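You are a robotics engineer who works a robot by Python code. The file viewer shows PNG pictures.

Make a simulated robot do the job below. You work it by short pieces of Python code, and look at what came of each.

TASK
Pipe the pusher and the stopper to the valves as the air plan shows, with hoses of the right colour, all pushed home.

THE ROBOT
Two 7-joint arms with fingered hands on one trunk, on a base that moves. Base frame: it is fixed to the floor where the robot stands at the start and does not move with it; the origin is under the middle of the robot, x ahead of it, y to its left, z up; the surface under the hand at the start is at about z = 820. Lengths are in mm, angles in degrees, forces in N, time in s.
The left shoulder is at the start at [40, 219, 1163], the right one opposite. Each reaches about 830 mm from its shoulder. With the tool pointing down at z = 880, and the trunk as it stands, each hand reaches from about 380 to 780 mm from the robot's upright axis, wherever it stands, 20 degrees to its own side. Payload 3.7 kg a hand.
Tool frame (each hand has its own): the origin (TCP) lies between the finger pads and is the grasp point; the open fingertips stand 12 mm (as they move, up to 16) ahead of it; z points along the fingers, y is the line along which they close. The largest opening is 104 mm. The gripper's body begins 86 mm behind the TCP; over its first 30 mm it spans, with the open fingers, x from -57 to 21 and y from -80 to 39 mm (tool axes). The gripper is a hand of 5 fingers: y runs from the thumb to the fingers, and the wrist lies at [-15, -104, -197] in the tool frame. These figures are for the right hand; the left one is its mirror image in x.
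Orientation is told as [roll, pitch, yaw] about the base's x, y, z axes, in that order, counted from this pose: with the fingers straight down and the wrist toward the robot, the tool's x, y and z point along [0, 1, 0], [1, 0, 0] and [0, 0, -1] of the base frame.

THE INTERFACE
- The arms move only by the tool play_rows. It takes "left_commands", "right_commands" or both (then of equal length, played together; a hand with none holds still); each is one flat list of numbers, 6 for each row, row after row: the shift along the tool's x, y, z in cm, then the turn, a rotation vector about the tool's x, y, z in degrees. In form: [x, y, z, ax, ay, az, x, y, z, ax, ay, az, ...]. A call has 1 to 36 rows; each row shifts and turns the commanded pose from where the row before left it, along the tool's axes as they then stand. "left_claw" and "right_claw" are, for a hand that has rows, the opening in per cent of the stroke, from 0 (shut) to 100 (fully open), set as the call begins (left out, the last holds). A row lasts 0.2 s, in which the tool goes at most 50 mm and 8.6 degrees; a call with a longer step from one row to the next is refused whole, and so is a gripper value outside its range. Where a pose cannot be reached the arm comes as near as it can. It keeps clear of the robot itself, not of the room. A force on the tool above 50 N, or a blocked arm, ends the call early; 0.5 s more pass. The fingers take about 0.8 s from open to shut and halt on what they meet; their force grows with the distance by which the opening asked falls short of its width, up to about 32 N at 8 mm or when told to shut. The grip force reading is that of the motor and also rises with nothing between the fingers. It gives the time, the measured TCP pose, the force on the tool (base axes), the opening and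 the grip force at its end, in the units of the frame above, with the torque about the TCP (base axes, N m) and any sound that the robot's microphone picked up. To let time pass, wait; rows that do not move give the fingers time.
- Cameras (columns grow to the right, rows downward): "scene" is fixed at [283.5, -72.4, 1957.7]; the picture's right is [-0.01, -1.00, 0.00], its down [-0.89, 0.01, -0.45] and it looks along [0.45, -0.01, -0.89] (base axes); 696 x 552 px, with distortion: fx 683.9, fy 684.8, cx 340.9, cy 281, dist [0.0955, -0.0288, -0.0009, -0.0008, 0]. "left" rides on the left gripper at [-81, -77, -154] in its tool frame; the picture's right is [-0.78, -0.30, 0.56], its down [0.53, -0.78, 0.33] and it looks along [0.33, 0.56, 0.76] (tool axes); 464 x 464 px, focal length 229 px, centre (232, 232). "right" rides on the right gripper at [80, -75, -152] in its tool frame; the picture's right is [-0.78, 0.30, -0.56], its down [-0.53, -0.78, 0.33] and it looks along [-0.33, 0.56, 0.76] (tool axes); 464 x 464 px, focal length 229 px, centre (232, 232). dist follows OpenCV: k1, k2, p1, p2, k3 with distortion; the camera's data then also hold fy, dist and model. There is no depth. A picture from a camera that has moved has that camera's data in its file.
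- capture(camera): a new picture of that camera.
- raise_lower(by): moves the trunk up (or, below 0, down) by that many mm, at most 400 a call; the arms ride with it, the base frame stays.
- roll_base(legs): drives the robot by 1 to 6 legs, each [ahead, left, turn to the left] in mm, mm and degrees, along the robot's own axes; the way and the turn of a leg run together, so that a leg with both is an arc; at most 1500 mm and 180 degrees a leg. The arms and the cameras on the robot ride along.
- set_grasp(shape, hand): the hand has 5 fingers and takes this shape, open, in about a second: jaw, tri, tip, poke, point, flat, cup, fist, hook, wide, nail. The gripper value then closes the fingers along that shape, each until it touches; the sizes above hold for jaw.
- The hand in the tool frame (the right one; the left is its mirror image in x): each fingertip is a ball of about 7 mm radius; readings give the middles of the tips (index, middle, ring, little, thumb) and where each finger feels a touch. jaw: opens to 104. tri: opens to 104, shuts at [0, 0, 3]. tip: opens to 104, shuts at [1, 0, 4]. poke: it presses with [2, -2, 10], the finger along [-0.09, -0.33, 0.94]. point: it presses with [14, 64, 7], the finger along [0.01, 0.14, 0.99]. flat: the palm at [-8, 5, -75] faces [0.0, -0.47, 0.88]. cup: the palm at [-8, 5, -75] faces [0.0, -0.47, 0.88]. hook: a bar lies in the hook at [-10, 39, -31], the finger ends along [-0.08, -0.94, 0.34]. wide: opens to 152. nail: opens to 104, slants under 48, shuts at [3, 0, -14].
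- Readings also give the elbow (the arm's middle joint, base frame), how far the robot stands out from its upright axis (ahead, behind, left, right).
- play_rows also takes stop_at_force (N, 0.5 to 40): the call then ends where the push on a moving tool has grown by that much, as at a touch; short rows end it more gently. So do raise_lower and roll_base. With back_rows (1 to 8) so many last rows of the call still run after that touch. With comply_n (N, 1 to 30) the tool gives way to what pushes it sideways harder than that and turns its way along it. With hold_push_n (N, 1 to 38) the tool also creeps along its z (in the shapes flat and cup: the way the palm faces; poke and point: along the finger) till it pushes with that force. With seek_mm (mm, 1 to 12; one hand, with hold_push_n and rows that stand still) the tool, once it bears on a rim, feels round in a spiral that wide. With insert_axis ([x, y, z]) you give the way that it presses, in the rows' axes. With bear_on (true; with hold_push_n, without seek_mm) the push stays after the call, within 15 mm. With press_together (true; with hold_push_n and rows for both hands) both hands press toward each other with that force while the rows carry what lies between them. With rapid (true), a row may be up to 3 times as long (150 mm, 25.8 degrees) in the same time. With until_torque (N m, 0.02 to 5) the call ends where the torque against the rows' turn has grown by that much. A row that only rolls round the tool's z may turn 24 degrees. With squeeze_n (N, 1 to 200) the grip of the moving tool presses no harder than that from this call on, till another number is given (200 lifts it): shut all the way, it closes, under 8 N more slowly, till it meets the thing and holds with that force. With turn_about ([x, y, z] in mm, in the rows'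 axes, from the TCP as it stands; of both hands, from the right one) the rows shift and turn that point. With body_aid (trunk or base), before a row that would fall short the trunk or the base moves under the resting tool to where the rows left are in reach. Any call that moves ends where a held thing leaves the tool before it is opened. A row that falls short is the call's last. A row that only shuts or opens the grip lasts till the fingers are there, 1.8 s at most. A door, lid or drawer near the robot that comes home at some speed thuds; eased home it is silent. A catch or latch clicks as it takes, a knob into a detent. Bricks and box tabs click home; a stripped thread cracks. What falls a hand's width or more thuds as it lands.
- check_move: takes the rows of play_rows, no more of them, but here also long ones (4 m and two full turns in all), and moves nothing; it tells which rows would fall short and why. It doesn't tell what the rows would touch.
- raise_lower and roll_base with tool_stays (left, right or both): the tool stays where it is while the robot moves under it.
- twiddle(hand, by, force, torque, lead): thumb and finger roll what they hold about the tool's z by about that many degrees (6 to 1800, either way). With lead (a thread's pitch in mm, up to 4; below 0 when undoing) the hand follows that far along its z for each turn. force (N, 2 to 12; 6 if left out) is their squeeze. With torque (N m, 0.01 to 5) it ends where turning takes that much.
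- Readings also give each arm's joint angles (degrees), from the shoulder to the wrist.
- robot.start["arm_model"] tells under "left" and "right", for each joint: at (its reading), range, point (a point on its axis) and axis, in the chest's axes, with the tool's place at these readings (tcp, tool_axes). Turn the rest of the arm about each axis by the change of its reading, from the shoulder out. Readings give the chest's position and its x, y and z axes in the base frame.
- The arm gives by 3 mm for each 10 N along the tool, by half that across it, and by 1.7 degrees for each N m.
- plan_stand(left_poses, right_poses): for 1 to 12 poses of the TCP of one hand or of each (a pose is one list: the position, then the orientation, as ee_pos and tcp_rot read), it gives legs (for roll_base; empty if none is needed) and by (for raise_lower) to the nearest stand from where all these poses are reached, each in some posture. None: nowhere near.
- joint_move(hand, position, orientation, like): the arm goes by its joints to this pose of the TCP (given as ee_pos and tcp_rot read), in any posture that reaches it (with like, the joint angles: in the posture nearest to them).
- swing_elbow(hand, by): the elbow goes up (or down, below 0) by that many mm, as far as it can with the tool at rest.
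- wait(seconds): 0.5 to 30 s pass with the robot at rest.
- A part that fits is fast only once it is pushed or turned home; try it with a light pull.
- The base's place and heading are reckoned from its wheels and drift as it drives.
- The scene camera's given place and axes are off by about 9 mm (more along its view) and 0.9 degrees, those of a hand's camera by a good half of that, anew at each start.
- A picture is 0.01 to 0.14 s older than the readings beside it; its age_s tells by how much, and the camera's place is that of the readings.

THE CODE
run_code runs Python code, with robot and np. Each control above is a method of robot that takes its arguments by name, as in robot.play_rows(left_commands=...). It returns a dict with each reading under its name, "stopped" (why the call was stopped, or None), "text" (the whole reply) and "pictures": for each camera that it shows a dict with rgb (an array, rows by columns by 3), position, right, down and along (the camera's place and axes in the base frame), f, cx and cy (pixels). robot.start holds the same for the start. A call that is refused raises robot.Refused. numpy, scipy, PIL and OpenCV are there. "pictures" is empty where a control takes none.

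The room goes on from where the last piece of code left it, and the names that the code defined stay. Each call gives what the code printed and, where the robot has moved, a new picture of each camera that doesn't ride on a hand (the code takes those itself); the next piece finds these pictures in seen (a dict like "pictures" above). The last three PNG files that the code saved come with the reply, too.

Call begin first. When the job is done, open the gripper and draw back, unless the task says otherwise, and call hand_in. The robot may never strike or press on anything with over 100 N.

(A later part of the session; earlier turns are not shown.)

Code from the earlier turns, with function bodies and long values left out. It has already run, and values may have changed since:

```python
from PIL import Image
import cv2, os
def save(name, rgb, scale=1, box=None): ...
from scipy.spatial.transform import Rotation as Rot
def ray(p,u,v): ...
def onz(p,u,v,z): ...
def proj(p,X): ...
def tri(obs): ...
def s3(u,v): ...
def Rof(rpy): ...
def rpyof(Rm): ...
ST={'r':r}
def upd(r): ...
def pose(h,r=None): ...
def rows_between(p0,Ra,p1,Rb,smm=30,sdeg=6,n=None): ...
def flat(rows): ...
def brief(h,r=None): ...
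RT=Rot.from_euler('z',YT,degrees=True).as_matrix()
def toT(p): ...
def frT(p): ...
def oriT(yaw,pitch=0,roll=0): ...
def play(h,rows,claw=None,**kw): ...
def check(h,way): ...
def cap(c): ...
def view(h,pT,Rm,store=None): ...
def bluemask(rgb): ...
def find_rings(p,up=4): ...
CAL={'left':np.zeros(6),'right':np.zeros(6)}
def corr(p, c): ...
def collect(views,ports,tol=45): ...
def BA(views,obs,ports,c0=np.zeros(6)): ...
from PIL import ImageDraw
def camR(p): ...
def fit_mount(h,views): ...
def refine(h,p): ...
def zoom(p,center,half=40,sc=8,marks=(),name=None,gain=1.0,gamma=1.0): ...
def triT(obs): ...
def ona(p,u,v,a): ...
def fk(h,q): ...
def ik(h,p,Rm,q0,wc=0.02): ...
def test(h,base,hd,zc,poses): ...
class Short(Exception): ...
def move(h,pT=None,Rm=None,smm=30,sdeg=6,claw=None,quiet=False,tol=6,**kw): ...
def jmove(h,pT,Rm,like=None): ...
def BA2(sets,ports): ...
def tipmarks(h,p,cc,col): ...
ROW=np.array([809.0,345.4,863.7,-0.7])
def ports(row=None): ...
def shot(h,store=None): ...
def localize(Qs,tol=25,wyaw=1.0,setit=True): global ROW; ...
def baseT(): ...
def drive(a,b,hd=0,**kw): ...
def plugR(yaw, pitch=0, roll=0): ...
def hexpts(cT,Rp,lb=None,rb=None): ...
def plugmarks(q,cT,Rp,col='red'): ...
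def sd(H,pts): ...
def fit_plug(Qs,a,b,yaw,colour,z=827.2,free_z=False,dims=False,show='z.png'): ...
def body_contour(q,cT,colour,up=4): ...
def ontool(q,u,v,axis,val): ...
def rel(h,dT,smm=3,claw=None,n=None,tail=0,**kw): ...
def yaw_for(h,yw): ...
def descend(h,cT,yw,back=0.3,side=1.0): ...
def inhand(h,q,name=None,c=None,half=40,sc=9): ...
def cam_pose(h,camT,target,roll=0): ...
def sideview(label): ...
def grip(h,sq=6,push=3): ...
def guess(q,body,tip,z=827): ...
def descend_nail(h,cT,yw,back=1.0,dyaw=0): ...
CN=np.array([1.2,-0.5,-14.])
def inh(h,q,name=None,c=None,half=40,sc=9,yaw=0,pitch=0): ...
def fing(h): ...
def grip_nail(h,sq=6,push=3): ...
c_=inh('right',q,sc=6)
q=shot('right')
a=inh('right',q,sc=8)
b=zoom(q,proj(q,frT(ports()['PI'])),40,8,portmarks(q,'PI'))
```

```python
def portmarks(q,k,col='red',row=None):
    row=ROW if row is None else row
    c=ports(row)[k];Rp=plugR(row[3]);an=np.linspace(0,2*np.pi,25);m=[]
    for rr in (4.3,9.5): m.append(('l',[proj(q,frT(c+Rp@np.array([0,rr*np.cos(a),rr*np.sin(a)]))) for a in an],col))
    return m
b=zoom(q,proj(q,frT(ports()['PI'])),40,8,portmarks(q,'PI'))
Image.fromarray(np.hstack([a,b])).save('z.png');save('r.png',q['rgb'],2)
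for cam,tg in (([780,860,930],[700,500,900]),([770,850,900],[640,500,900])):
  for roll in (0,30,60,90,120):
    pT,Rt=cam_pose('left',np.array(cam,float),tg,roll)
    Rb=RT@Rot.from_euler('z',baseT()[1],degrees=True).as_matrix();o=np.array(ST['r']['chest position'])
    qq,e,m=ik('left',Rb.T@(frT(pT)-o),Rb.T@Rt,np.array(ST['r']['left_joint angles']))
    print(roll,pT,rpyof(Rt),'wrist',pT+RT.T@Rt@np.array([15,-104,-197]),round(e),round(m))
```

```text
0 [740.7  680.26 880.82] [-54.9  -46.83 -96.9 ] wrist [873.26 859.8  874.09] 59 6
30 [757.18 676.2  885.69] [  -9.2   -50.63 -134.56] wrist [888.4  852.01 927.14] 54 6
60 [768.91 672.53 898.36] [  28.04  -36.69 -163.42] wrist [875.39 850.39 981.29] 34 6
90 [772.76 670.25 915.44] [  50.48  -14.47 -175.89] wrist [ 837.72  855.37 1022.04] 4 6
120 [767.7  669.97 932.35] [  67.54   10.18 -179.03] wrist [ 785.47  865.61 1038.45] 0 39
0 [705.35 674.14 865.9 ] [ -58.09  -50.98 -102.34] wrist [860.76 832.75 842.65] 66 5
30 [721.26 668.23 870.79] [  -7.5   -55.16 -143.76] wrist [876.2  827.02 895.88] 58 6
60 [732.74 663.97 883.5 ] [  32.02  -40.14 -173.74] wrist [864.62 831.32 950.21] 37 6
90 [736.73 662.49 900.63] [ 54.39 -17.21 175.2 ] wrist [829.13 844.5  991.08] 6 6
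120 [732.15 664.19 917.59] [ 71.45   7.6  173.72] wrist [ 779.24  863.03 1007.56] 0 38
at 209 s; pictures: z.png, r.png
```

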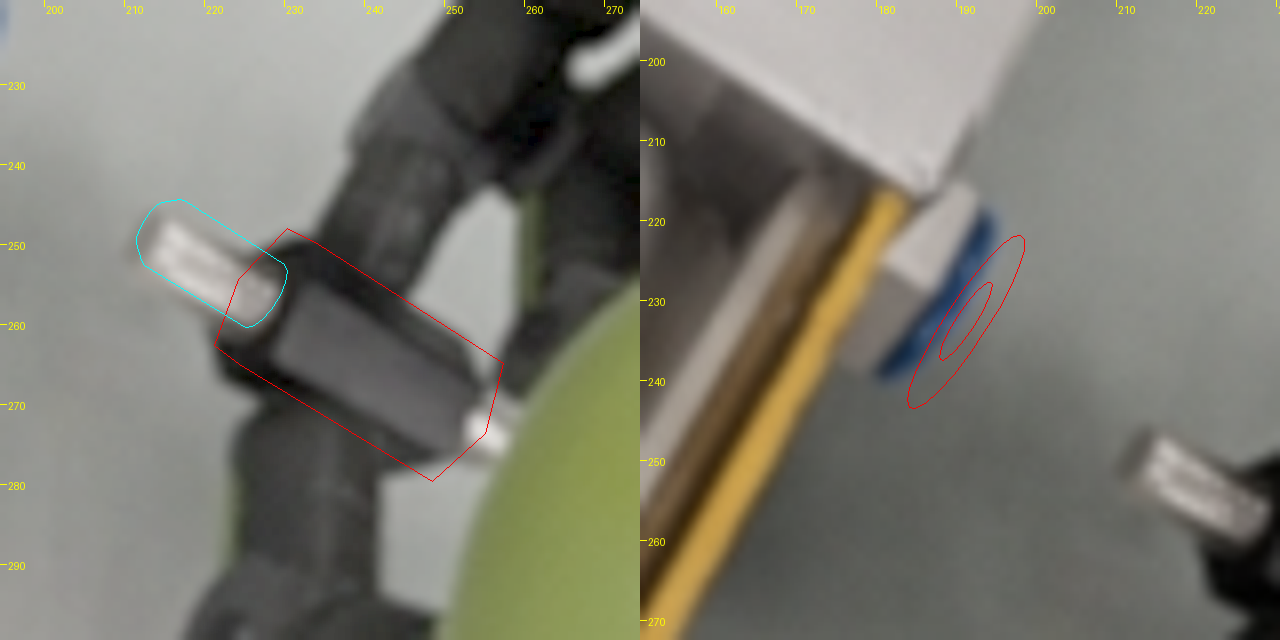

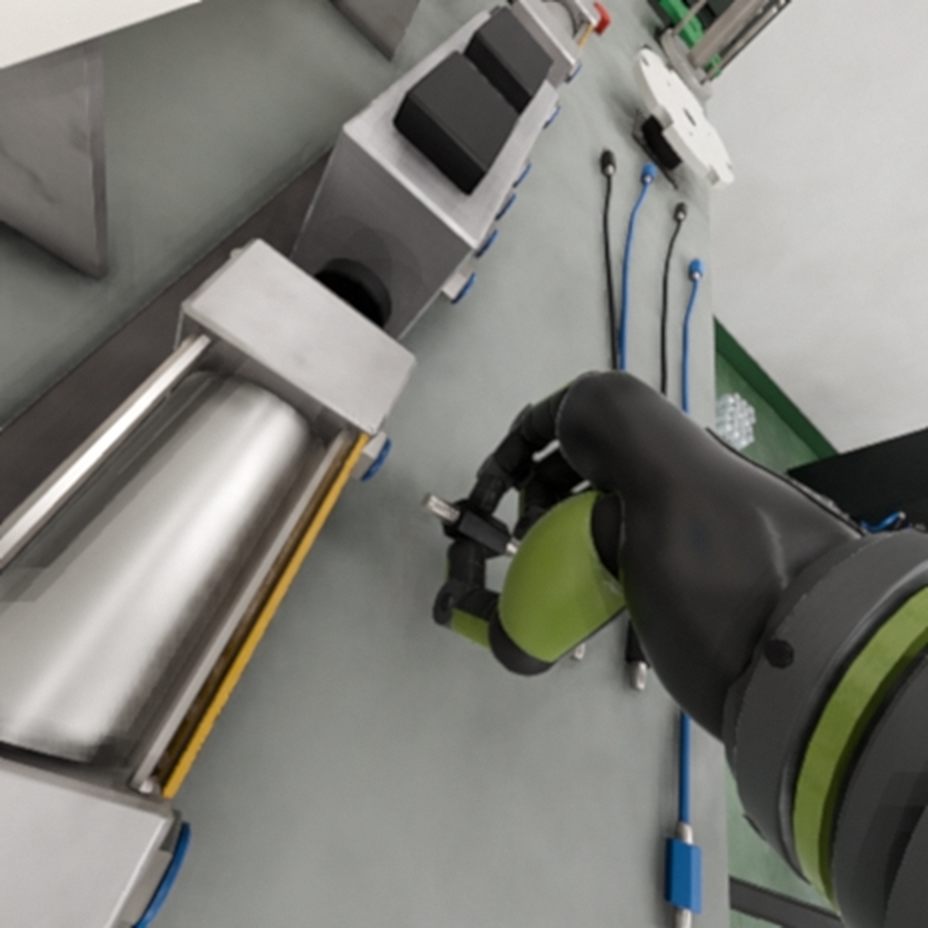

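```python
pT,Rt=cam_pose('left',np.array([780,885,905.]),[650,500,905],120);print(pT)
check('left',[(pT+[0,60,40],Rt),(pT,Rt)])
move('left',pT+[0,60,40],Rt,smm=40,sdeg=8)
move('left',pT,Rt,smm=15);print(ST['r']['left_joint angles'])
def plugT(h,q,c=None,yaw=0,pitch=0):
    s=1 if h=='right' else -1
    c=np.array(c if c is not None else CN*[s,1,1])
    return toT(q['tcp']+q['R']@c),RT.T@q['R']@np.diag([s,-s,-1.])@plugR(yaw,pitch)
def look2(h,k,c=None,yaw=0,pitch=0,name='z.png',other=True):
    o='left' if h=='right' else 'right'
    q=shot(h);cT,Rp=plugT(h,q,c,yaw,pitch);mid=(cT+ports()[k])/2
    ims=[zoom(q,proj(q,frT(mid)),45,9,plugmarks(q,cT,Rp)+portmarks(q,k),gamma=.6)]
    qo=None
    if other:
        qo=corr(refine(o,cap(o)),CAL[o]);ims.append(zoom(qo,proj(qo,frT(mid)),45,9,plugmarks(qo,cT,Rp)+portmarks(qo,k),gamma=.6))
    Image.fromarray(np.hstack(ims)).save(name);fing(h);return q,qo
q,ql=look2('right','PI');save('l.png',ql['rgb'],2)
```

```text
[747.74 698.14 922.59]
every row is in reach
left fingertips at the last pose, as now bent (base frame): [[927.0, 400.0, 911.0], [924.0, 394.0, 928.0], [946.0, 444.0, 965.0], [945.0, 447.0, 978.0], [956.0, 396.0, 924.0]]
left t 217.0 T [747.4 756.2 962.4] rot [71.5, 7.7, 175.1] F [ 0.4 -0.1  0. ] w 15.0 g 0.1 stop None
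left t 218.7 T [748.6 700.7 921.1] rot [71.6, 7.5, 175.6] F [ 0.4 -0.1  0. ] w 15.0 g 0.1 stop None
[54.7, 12.6, -46.2, 51.8, 113.1, -86.4, -172.3]
  tips [[2.4, 11.6, -13.7], [2.0, -13.2, -13.5]] touch [[3.2, 6.3, -14.2], None, None, None, [4.2, -8.7, -14.4]]
at 220 s; pictures: scene, z.png, l.png
```

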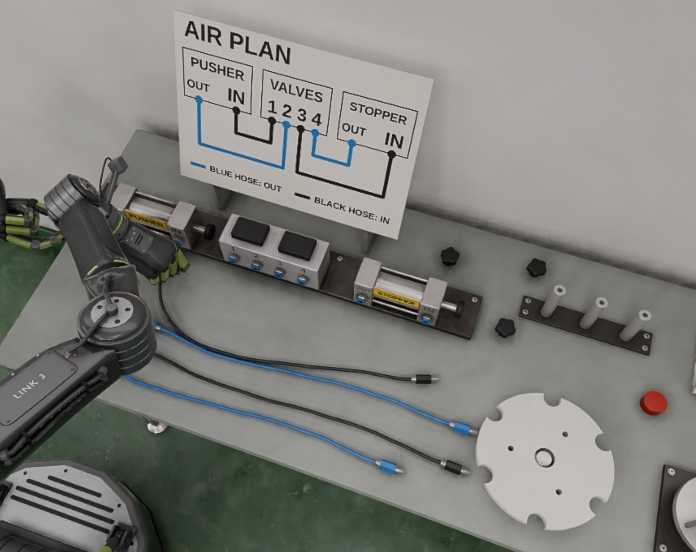

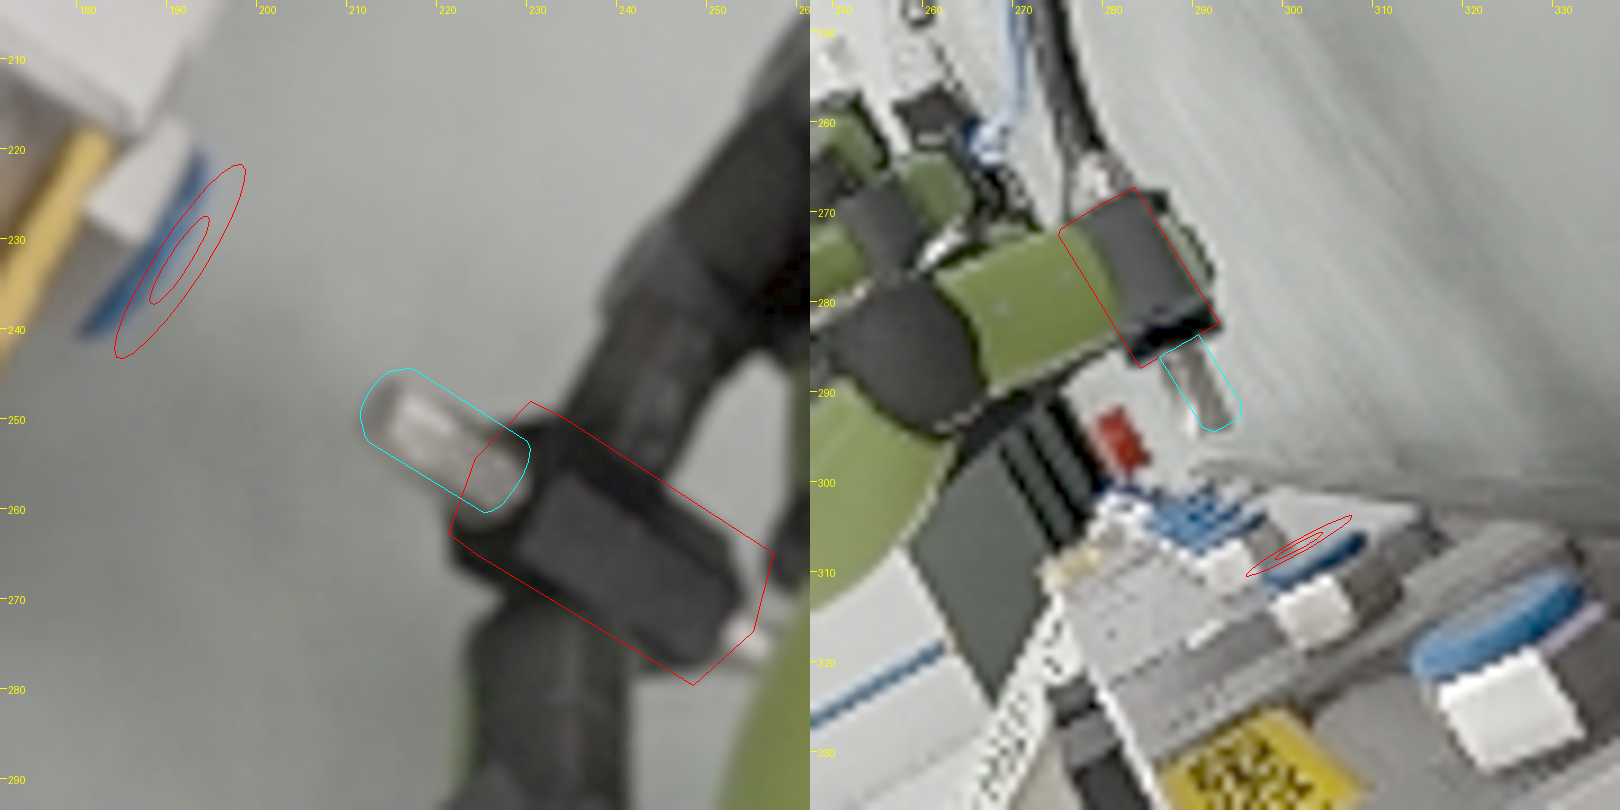

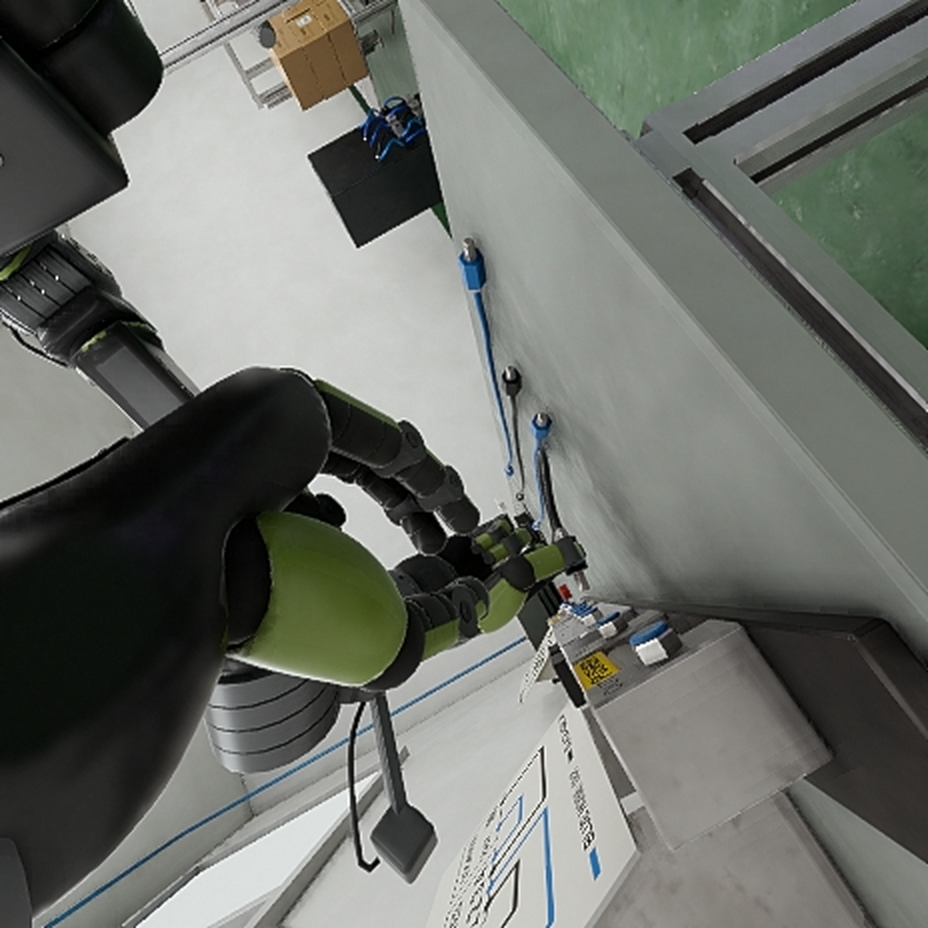

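```python
tip,e=triT([(q,214.3,249.8),(ql,290.5,294)]);print('tip',tip,e)
root,e=triT([(q,226,258),(ql,287.3,284.5)]);print('root',root,e)
fer,e=triT([(q,253,275.5),(ql,279.5,266.5)]);print('fer',fer,e)
prt,e=triT([(q,188,231),(ql,303.2,308)]);print('port',prt,e,ports()['PI'])
d=tip-fer;print('yaw',np.degrees(np.arctan2(d[1],d[0])),'pitch',np.degrees(np.arctan2(d[2],np.hypot(*d[:2]))),np.linalg.norm(d))
print(toT(q['tcp']),q['R'].T@(frT(tip)-q['tcp']))
a=zoom(q,(232,258),28,14,gamma=.6);b=zoom(ql,(290,287),28,14,gamma=.7)
Image.fromarray(np.hstack([a,b])).save('z.png')
```

```text
tip [787.44 526.83 868.06] [array([1.4, 0.4]), array([0.7, 0.5])]
root [774.11 525.53 864.59] [array([1.5, 0.5]), array([0.8, 0.5])]
fer [744.86 524.72 861.13] [array([-0.4, -0.1]), array([-0.2, -0.1])]
port [811.51 522.31 862.95] [array([0.4, 0.1]), array([0.2, 0.2])] [809.31 522.53 864.1 ]
yaw 2.845960509359862 pitch 9.231932106322212 43.193446310403935
[760.62 522.92 849.78] [ 26.78  -3.91 -18.32]
at 220 s; pictures: z.png
```

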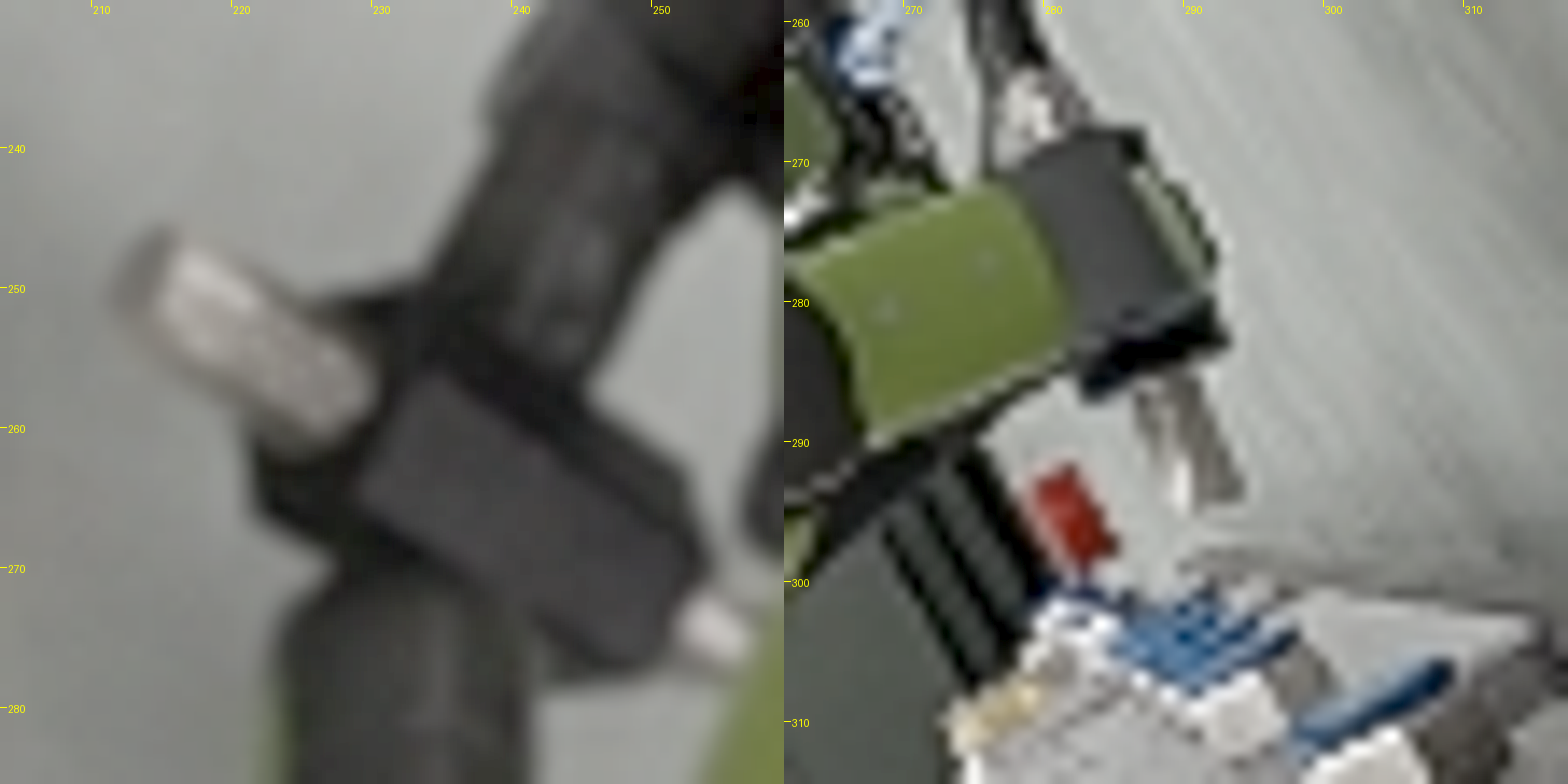

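```python
def adjust(h,pivT,dT,dyaw=0,dpitch=0,smm=5,sdeg=2,q=None,**kw):
    # turn about the point pivT (T frame), then shift by dT; dpitch>0 raises the tip
    p,Rm=(q['tcp'],q['R']) if q is not None else pose(h)
    dR=RT@Rot.from_euler('ZY',[dyaw,-dpitch],degrees=True).as_matrix()@RT.T
    pv=frT(pivT);p1=pv+dR@(p-pv)+frT(dT)
    r=play(h,rows_between(p,Rm,p1,dR@Rm,smm,sdeg),**kw);brief(h,r);return r
tip,e=triT([(q,213.8,249.3),(ql,291,294.5)]);print(tip,e)
r=adjust('right',tip,prt-tip-[6,0,0],dyaw=-3,dpitch=-9,q=q,right_claw=0,squeeze_n=12)
def look2(h,k,name='z.png',other=True,half=30,sc=13,off=-12):
    o='left' if h=='right' else 'right'
    q=shot(h);mid=ports()[k]+[off,0,0]
    ims=[zoom(q,proj(q,frT(mid)),half,sc,gamma=.7)]
    qo=None
    if other:
        qo=corr(refine(o,cap(o)),CAL[o]);ims.append(zoom(qo,proj(qo,frT(mid)),half,sc,gamma=.8))
    Image.fromarray(np.hstack(ims)).save(name);fing(h);return q,qo
q,ql=look2('right','PI')
```

```text
[788.15 526.67 867.9 ] [array([1.1, 0.4]), array([0.5, 0.4])]
right t 221.5 T [774.6 519.1 847.8] rot [-8.8, 0.4, -113.2] F [0.2 0.3 0. ] w 9.4 g 12.2 stop None
  tips [[4.1, 11.4, -13.7], [2.7, -14.5, -14.7]] touch [[4.0, 6.3, -14.0], None, None, None, [4.0, -9.4, -15.7]]
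at 222 s; pictures: scene, z.png
```

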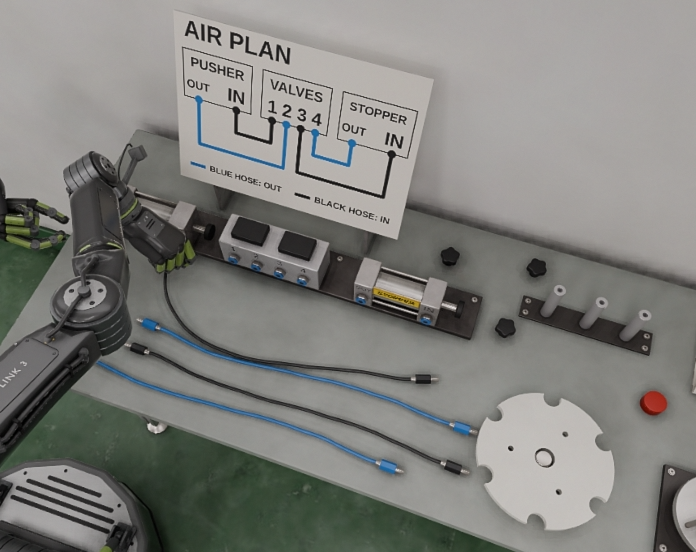

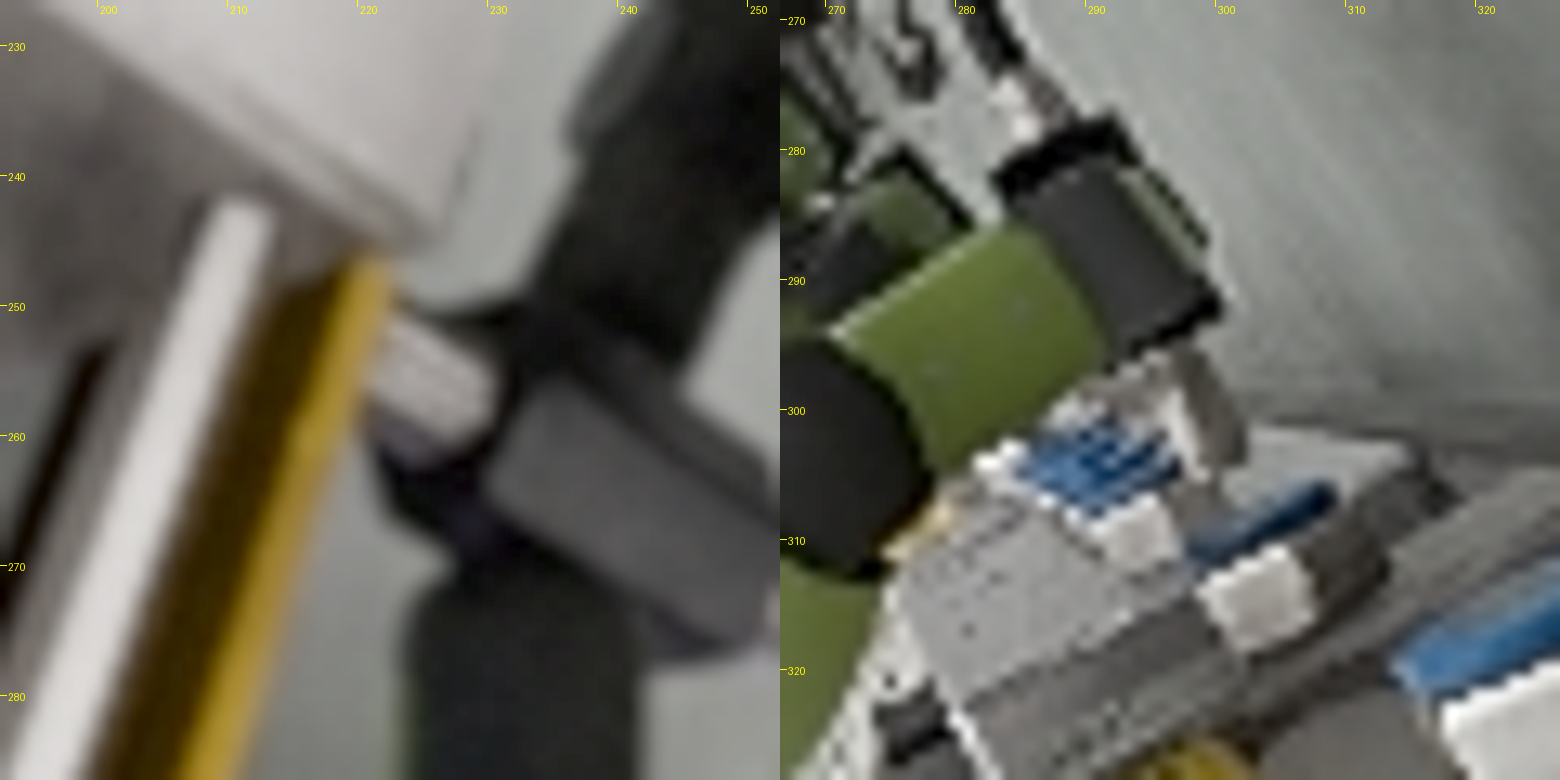

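```python
tipL=np.array([27.5,-3.75,-18.1])
print('tip est',toT(q['tcp']+q['R']@tipL),toT(pose('right')[0]+pose('right')[1]@tipL),'port',prt)
r=rel('right',[20,0,0],smm=1,stop_at_force=4)
q,ql=look2('right','PI');brief('right');print(toT(q['tcp']+q['R']@tipL))
```

```text
tip est [805.69 520.27 863.05] [804.58 520.75 863.31] port [811.51 522.31 862.95]
right t 225.1 T [783.6 518.8 848.1] rot [-8.7, 0.2, -113.1] F [-2.5  0.8  0.3] w 8.8 g 11.9 stop stopped in row 13 (right hand): the force on the tool changed by as much as was asked; the commanded pose now lies on the row's line, as far along as the tool got
  tips [[4.1, 11.4, -13.7], [2.7, -14.5, -14.7]] touch [[2.9, 6.1, -12.2], None, None, None, [4.3, -9.4, -15.3]]
right t 225.6 T [783.5 518.8 848.1] rot [-8.7, 0.2, -113.1] F [-1.8  1.2  0.2] w 8.8 g 11.6 stop None
[815.37 520.53 862.55]
at 226 s; pictures: scene, z.png
```

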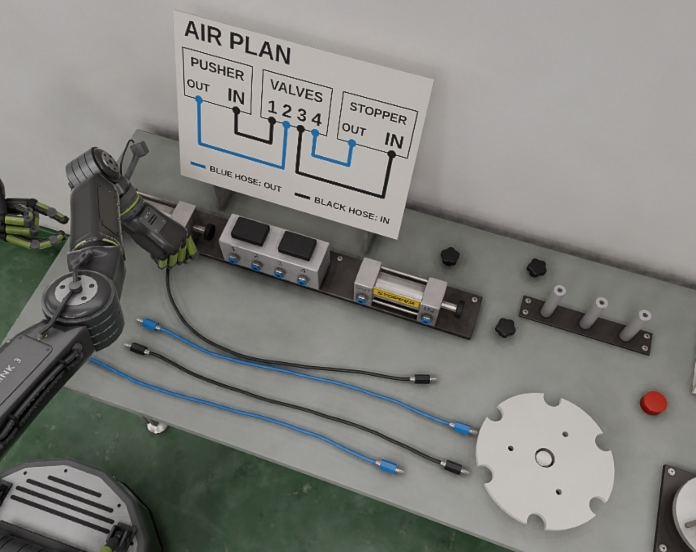

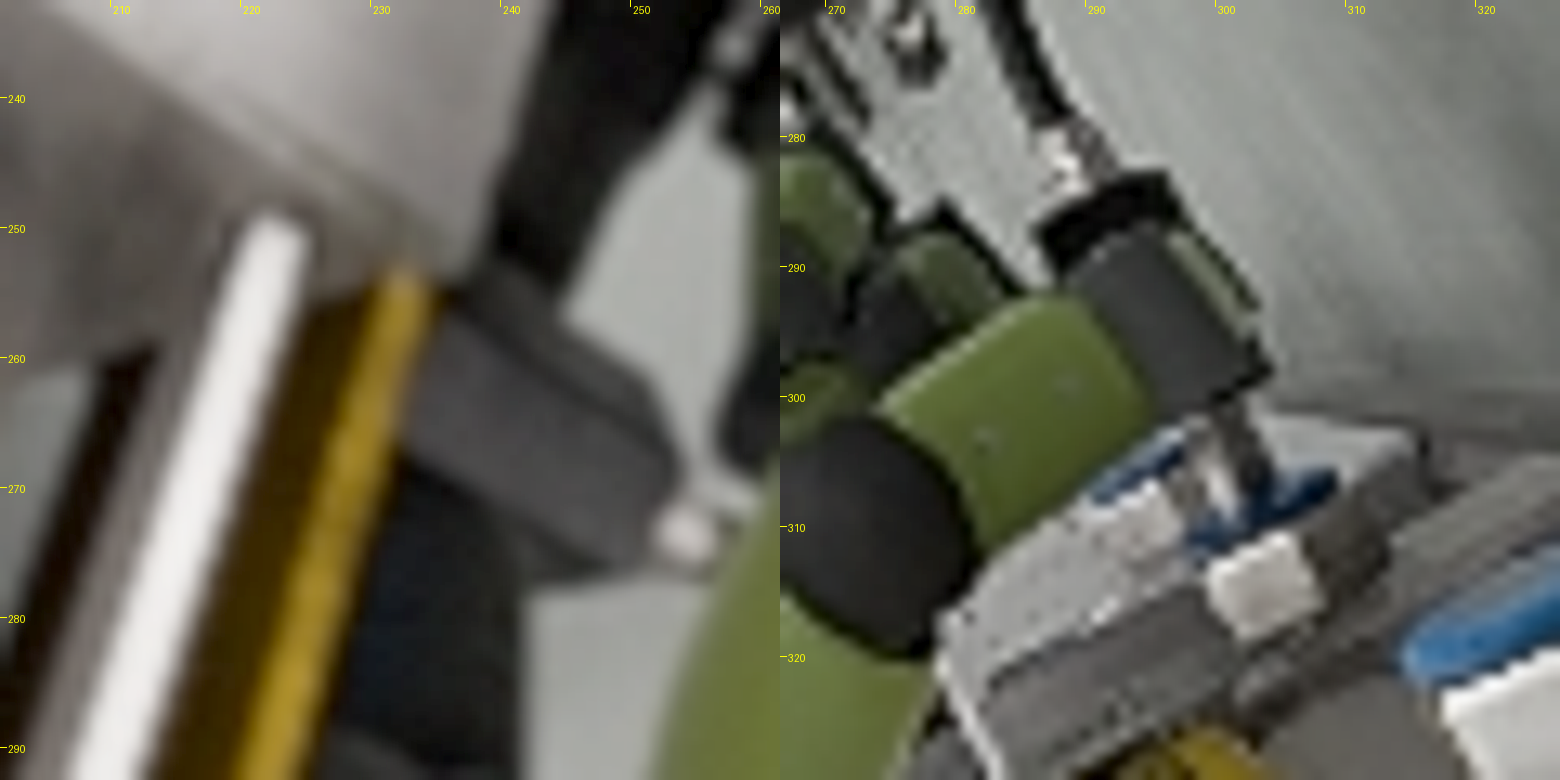

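```python
r=rel('right',[0,2.0,-0.5],smm=1,tail=2)
r=rel('right',[16,0,0],smm=1,stop_at_force=8)
print([l for l in r['text'].split('\n') if 'sound' in l or 'click' in l or 'heard' in l])
q,ql=look2('right','PI');brief('right');print(toT(q['tcp']+q['R']@tipL))
```

```text
right t 226.7 T [782.9 521.  849.4] rot [-8.8, 0.2, -113.4] F [-3.3 -0.3  0.3] w 8.8 g 11.9 stop None
right t 228.4 T [784.5 520.7 848.9] rot [-9.0, 0.2, -113.5] F [-5.  -1.6  0.3] w 8.7 g 11.6 stop stopped in row 6 (right hand): the force on the tool changed by as much as was asked; the commanded pose now lies on the row's line, as far along as the tool got
[]
  tips [[5.0, 11.7, -12.9], [4.1, -14.4, -15.5]] touch [[3.9, 6.3, -13.7], None, None, None, [3.5, -8.4, -14.9]]
right t 228.9 T [784.2 520.9 849. ] rot [-9.0, 0.2, -113.5] F [-5.7 -0.4  0.3] w 8.7 g 12.0 stop None
[814.78 522.59 862.59]
at 229 s; pictures: scene, z.png
```

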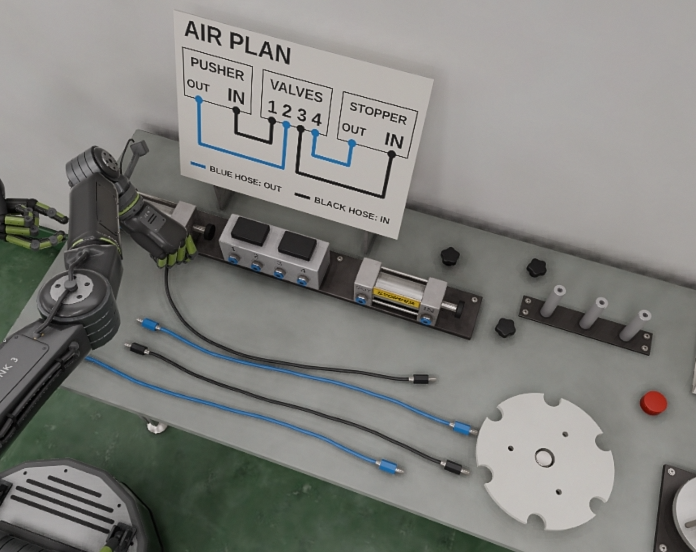

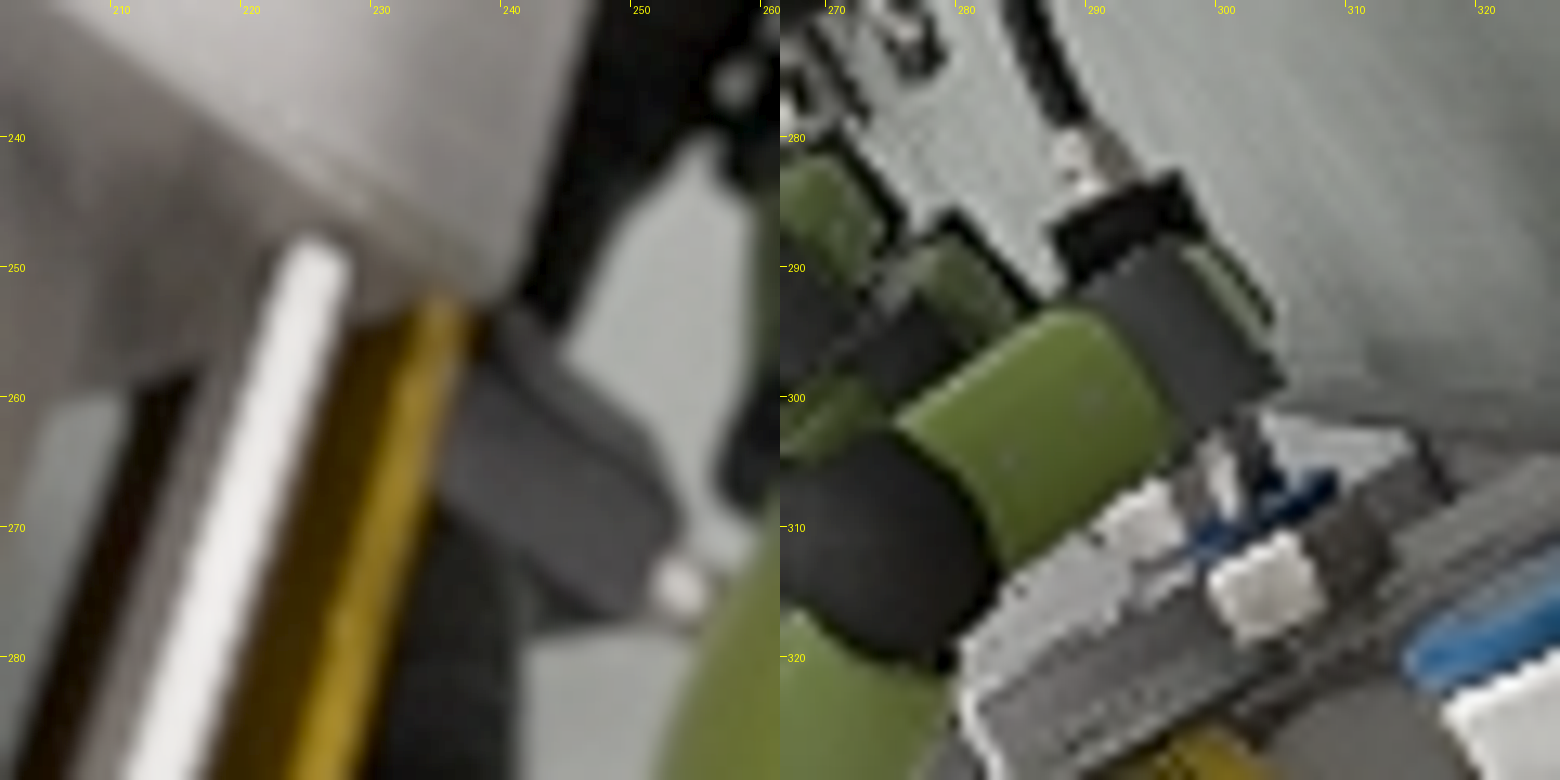

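```python
def extra(r):
    print('   ',[l for l in r['text'].split('\n') if not (l.startswith(('left_','right_','t:','trunk','robot x','stands','chest')) or 'joints allow' in l)])
def axis_tool(h,yaw=None):
    return [float(x) for x in pose(h)[1].T@frT(plugR(ROW[3] if yaw is None else yaw)[:,0])]
r=rel('right',[-1,0,1.5],smm=1,tail=2,claw=0,squeeze_n=16);fing('right')
r=play('right',[[0]*6]*10,hold_push_n=12,seek_mm=2,insert_axis=axis_tool('right'));brief('right');extra(r)
q,ql=look2('right','PI');brief('right');print(toT(q['tcp']+q['R']@tipL))
```

```text
right t 229.8 T [784.6 521.7 849.4] rot [-8.9, 0.2, -113.3] F [-3.4  0.5 -0.4] w 8.7 g 15.3 stop None
  tips [[2.9, 10.9, -14.4], [4.1, -14.4, -15.5]] touch [[2.3, 6.6, -13.1], None, None, None, [3.3, -8.5, -14.4]]
right t 232.9 T [789.  521.4 850.4] rot [-7.3, 0.0, -113.7] F [-6.7  0.5 -0.2] w 8.3 g 15.9 stop stopped in row 10 (right hand): it sank and bears again, or is held from two sides; the commanded pose is now the measured one
    ['the right tool went since the first touch: [4.6, -1.6, -0.5]', 'stopped in row 10 (right hand): it sank and bears again, or is held from two sides; the commanded pose is now the measured one']
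  tips [[2.9, 10.9, -14.4], [3.7, -13.2, -15.8]] touch [[3.1, 7.1, -14.2], None, None, None, [3.8, -7.3, -15.6]]
right t 233.4 T [788.9 521.3 850.5] rot [-7.3, 0.0, -113.7] F [-7.2 -0.3  1.5] w 8.3 g 16.2 stop None
[819.38 524.11 864.12]
at 233 s; pictures: scene, z.png
```

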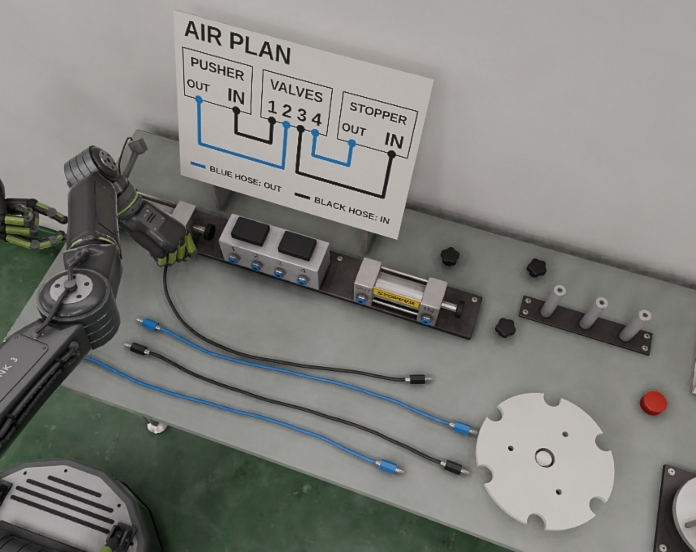

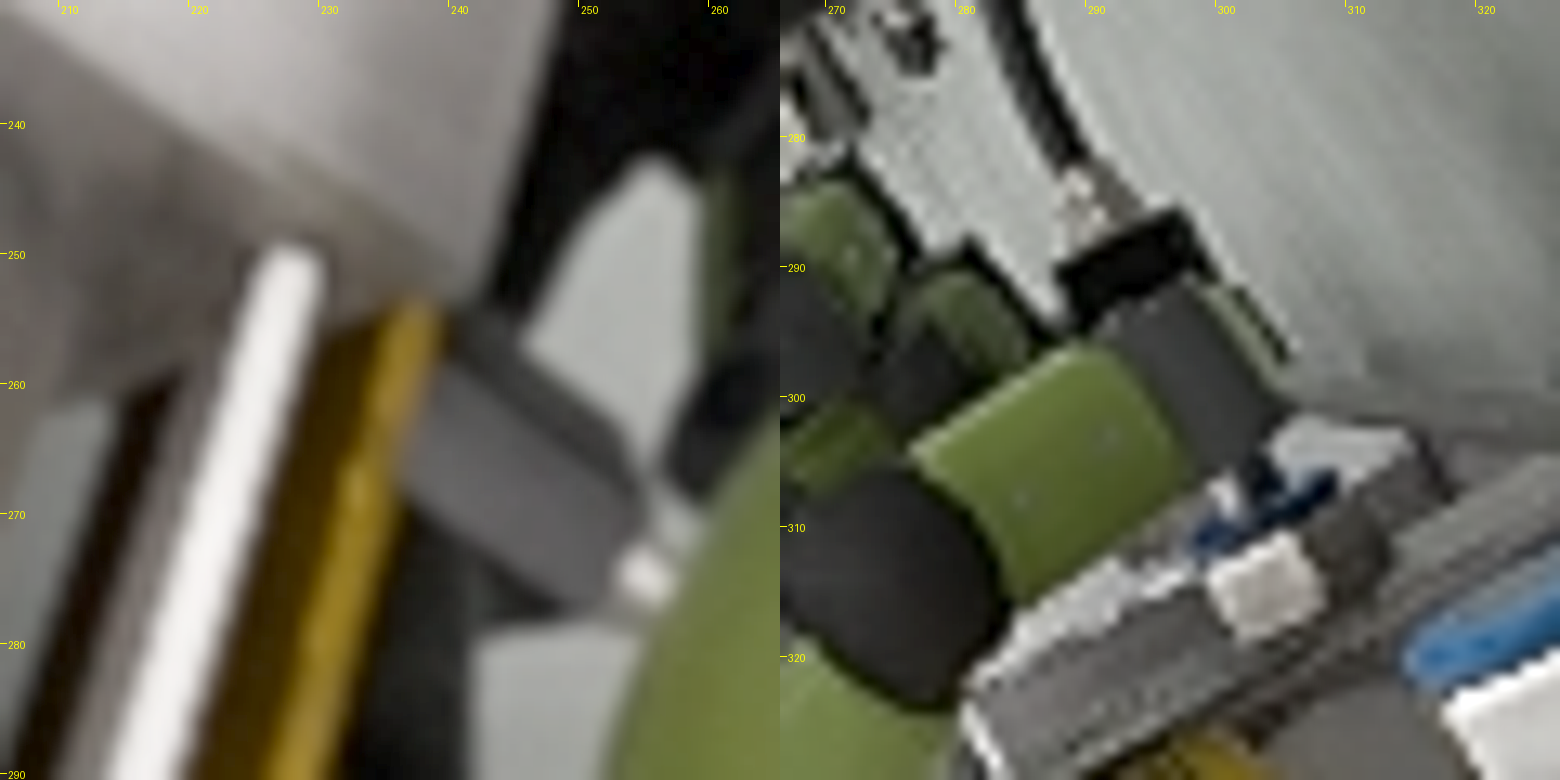

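```python
r=play('right',[[0]*6]*10,hold_push_n=17,insert_axis=axis_tool('right'));brief('right');extra(r);fing('right')
q,ql=look2('right','PI');brief('right');print(toT(q['tcp']+q['R']@tipL))
```

```text
right t 235.6 T [792.4 522.3 849.2] rot [-7.4, 0.0, -113.7] F [-14.1  -0.2   2. ] w 8.3 g 16.1 stop None
    []
  tips [[2.9, 10.9, -14.4], [1.5, -13.0, -15.4]] touch [[3.0, 6.8, -13.4], None, None, None, [2.9, -7.7, -15.0]]
  tips [[2.9, 10.9, -14.4], [1.5, -13.0, -15.4]] touch [[3.8, 7.0, -13.6], None, None, None, [2.1, -7.8, -14.4]]
right t 236.1 T [792.4 522.3 849.2] rot [-7.4, -0.1, -113.7] F [-15.8  -1.    2.6] w 8.3 g 16.2 stop None
[823.12 522.7  863.42]
at 236 s; pictures: scene, z.png
```

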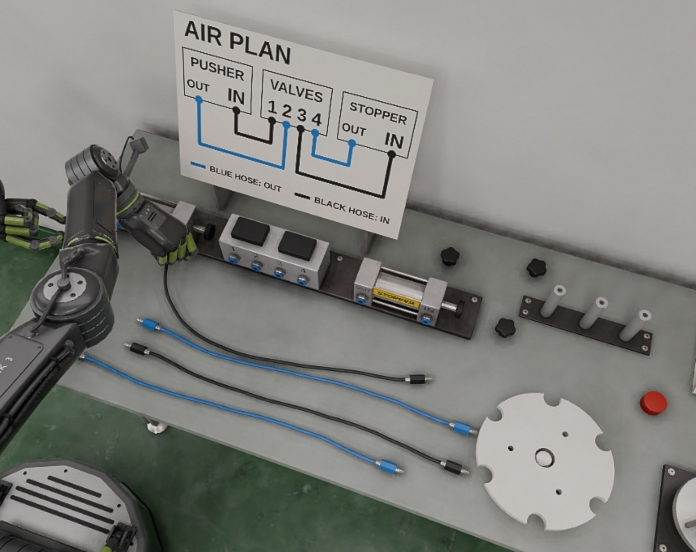

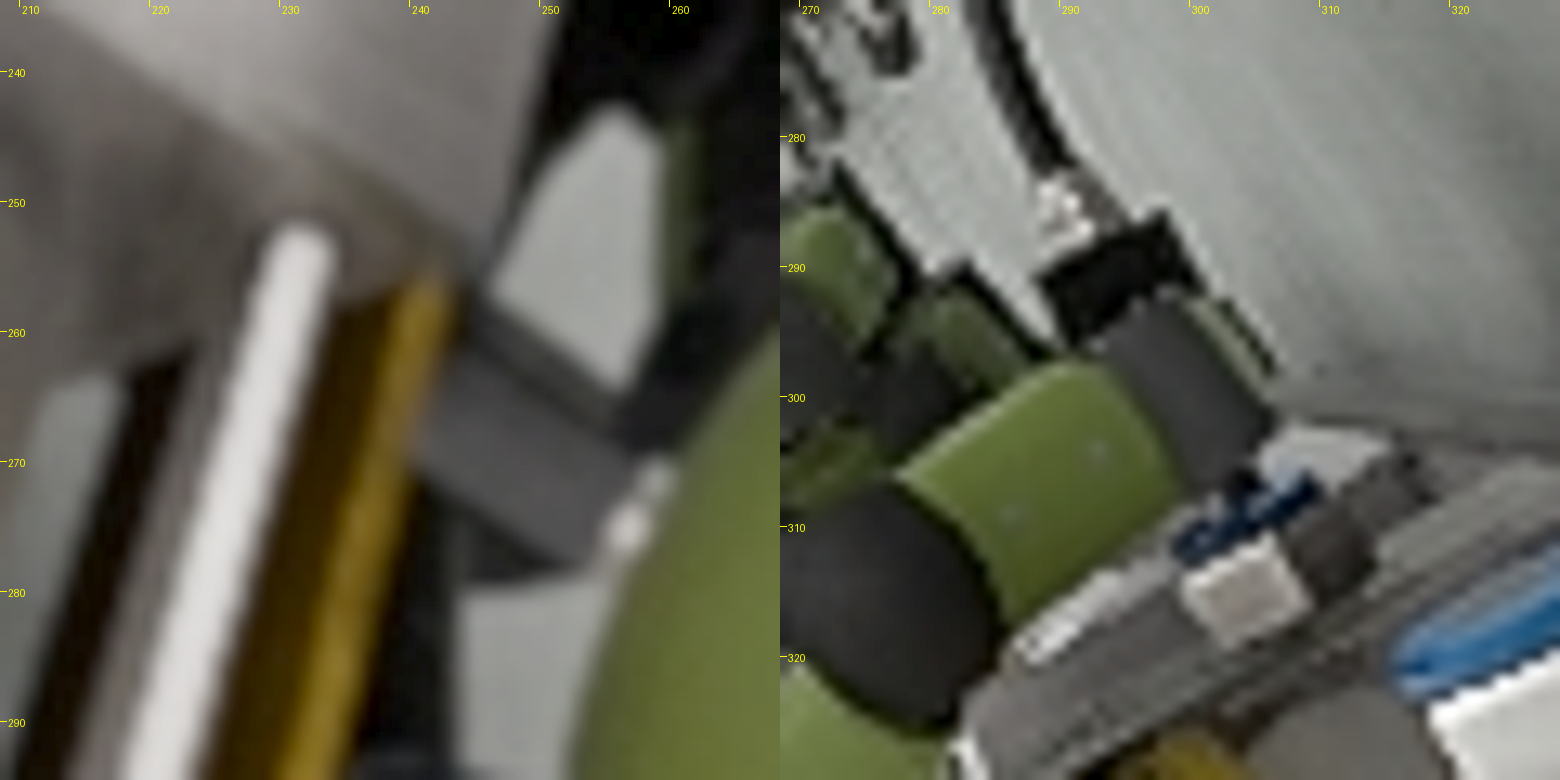

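```python
def onb(p,u,v,b):
    o,d=ray(p,u,v);o=toT(o);d=toT(d);return o+d*(b-o[1])/d[1]
for n,uv in dict(rear=(293.7,289.2),ring=(304.2,308.5),ringback=(305,310.3),stemroot=(302.3,305)).items(): print(n,onb(ql,*uv,523))
def upright(q,cT,half=45,sc=12,name='z.png',gamma=.8,b=None,marks=()):
    # rectify onto the vertical plane b=const: columns = a, rows = -z
    n=int(2*half*sc);aa=cT[0]+(np.arange(n)-n/2)/sc;zz=cT[2]-(np.arange(n)-n/2)/sc
    A,Z=np.meshgrid(aa,zz);X=np.stack([A,np.full_like(A,cT[1]),Z],-1)@RT.T-q['position']
    d=X@q['along'];u=q['cx']+q['f']*(X@q['right'])/d;v=q['cy']+q['f']*(X@q['down'])/d
    im=cv2.remap(q['rgb'],u.astype(np.float32),v.astype(np.float32),cv2.INTER_CUBIC)
    im=Image.fromarray(((im/255.)**gamma*255).astype(np.uint8));dr=ImageDraw.Draw(im)
    for k in range(int(aa[0]//5+1)*5,int(aa[-1]),5):
        x=(k-cT[0])*sc+n/2;dr.line([x,0,x,8],fill='yellow');dr.line([x,n-8,x,n],fill='yellow')
        if k%10==0: dr.text((x+2,8),str(k),fill='yellow')
    for k in range(int(zz[-1]//5+1)*5,int(zz[0]),5):
        y=(cT[2]-k)*sc+n/2;dr.line([0,y,8,y],fill='yellow')
        if k%10==0: dr.text((10,y-5),str(k),fill='yellow')
    if name: im.save(name)
    return np.asarray(im)
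upright(ql,[800,523,875],half=50,sc=10);
```

```text
rear [780.64 523.   862.18]
ring [809.92 523.   863.95]
ringback [812.45 523.   864.32]
stemroot [804.73 523.   863.63]
at 236 s; pictures: z.png
```

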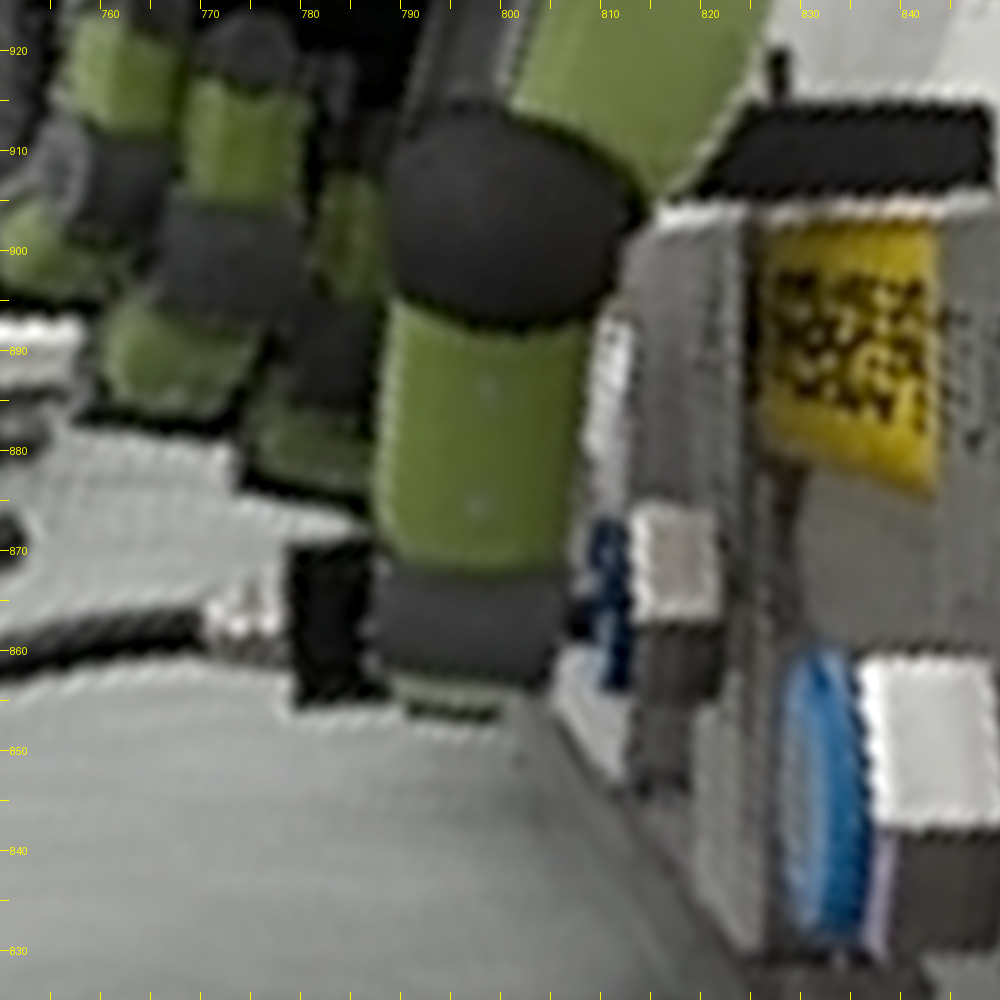

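```python
r=play('right',[[0]*6]*3,0,squeeze_n=24);brief('right');fing('right')
r=play('right',[[0]*6]*10,hold_push_n=25,insert_axis=axis_tool('right'));brief('right');extra(r);fing('right')
def look3(h,k,name='z.png'):
    o='left' if h=='right' else 'right'
    q=shot(h);qo=corr(refine(o,cap(o)),CAL[o]);P_=ports()[k]
    a=zoom(q,(238,260) if h=='right' else (226,268),40,10,gamma=.7);b=upright(qo,P_+[-15,0,5],half=40,sc=10,name=None)
    Image.fromarray(np.hstack([a,b])).save(name);brief(h);fing(h);return q,qo
q,ql=look3('right','PI')
```

```text
right t 236.9 T [792.6 522.3 849.1] rot [-7.4, -0.1, -113.7] F [-15.3  -0.5   2.7] w 8.0 g 23.6 stop None
  tips [[3.0, 9.9, -14.3], [1.5, -13.0, -15.4]] touch [[3.3, 6.6, -13.4], None, None, None, [2.5, -8.4, -15.2]]
right t 239.1 T [797.7 521.6 848.4] rot [-7.4, -0.2, -114.1] F [-20.9  -0.3   2. ] w 7.2 g 23.7 stop None
    []
  tips [[3.1, 11.1, -13.2], [-2.5, -11.9, -16.1]] touch [[2.5, 7.6, -13.1], None, None, None, [-1.5, -6.9, -15.7]]
right t 239.6 T [799.9 521.5 848.3] rot [-7.3, -0.2, -113.9] F [-21.4   0.4   2.8] w 7.2 g 24.0 stop None
  tips [[3.1, 11.1, -13.2], [-2.5, -11.9, -16.1]] touch [[3.6, 7.1, -12.6], None, None, None, [-0.8, -7.2, -15.4]]
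at 240 s; pictures: scene, z.png
```

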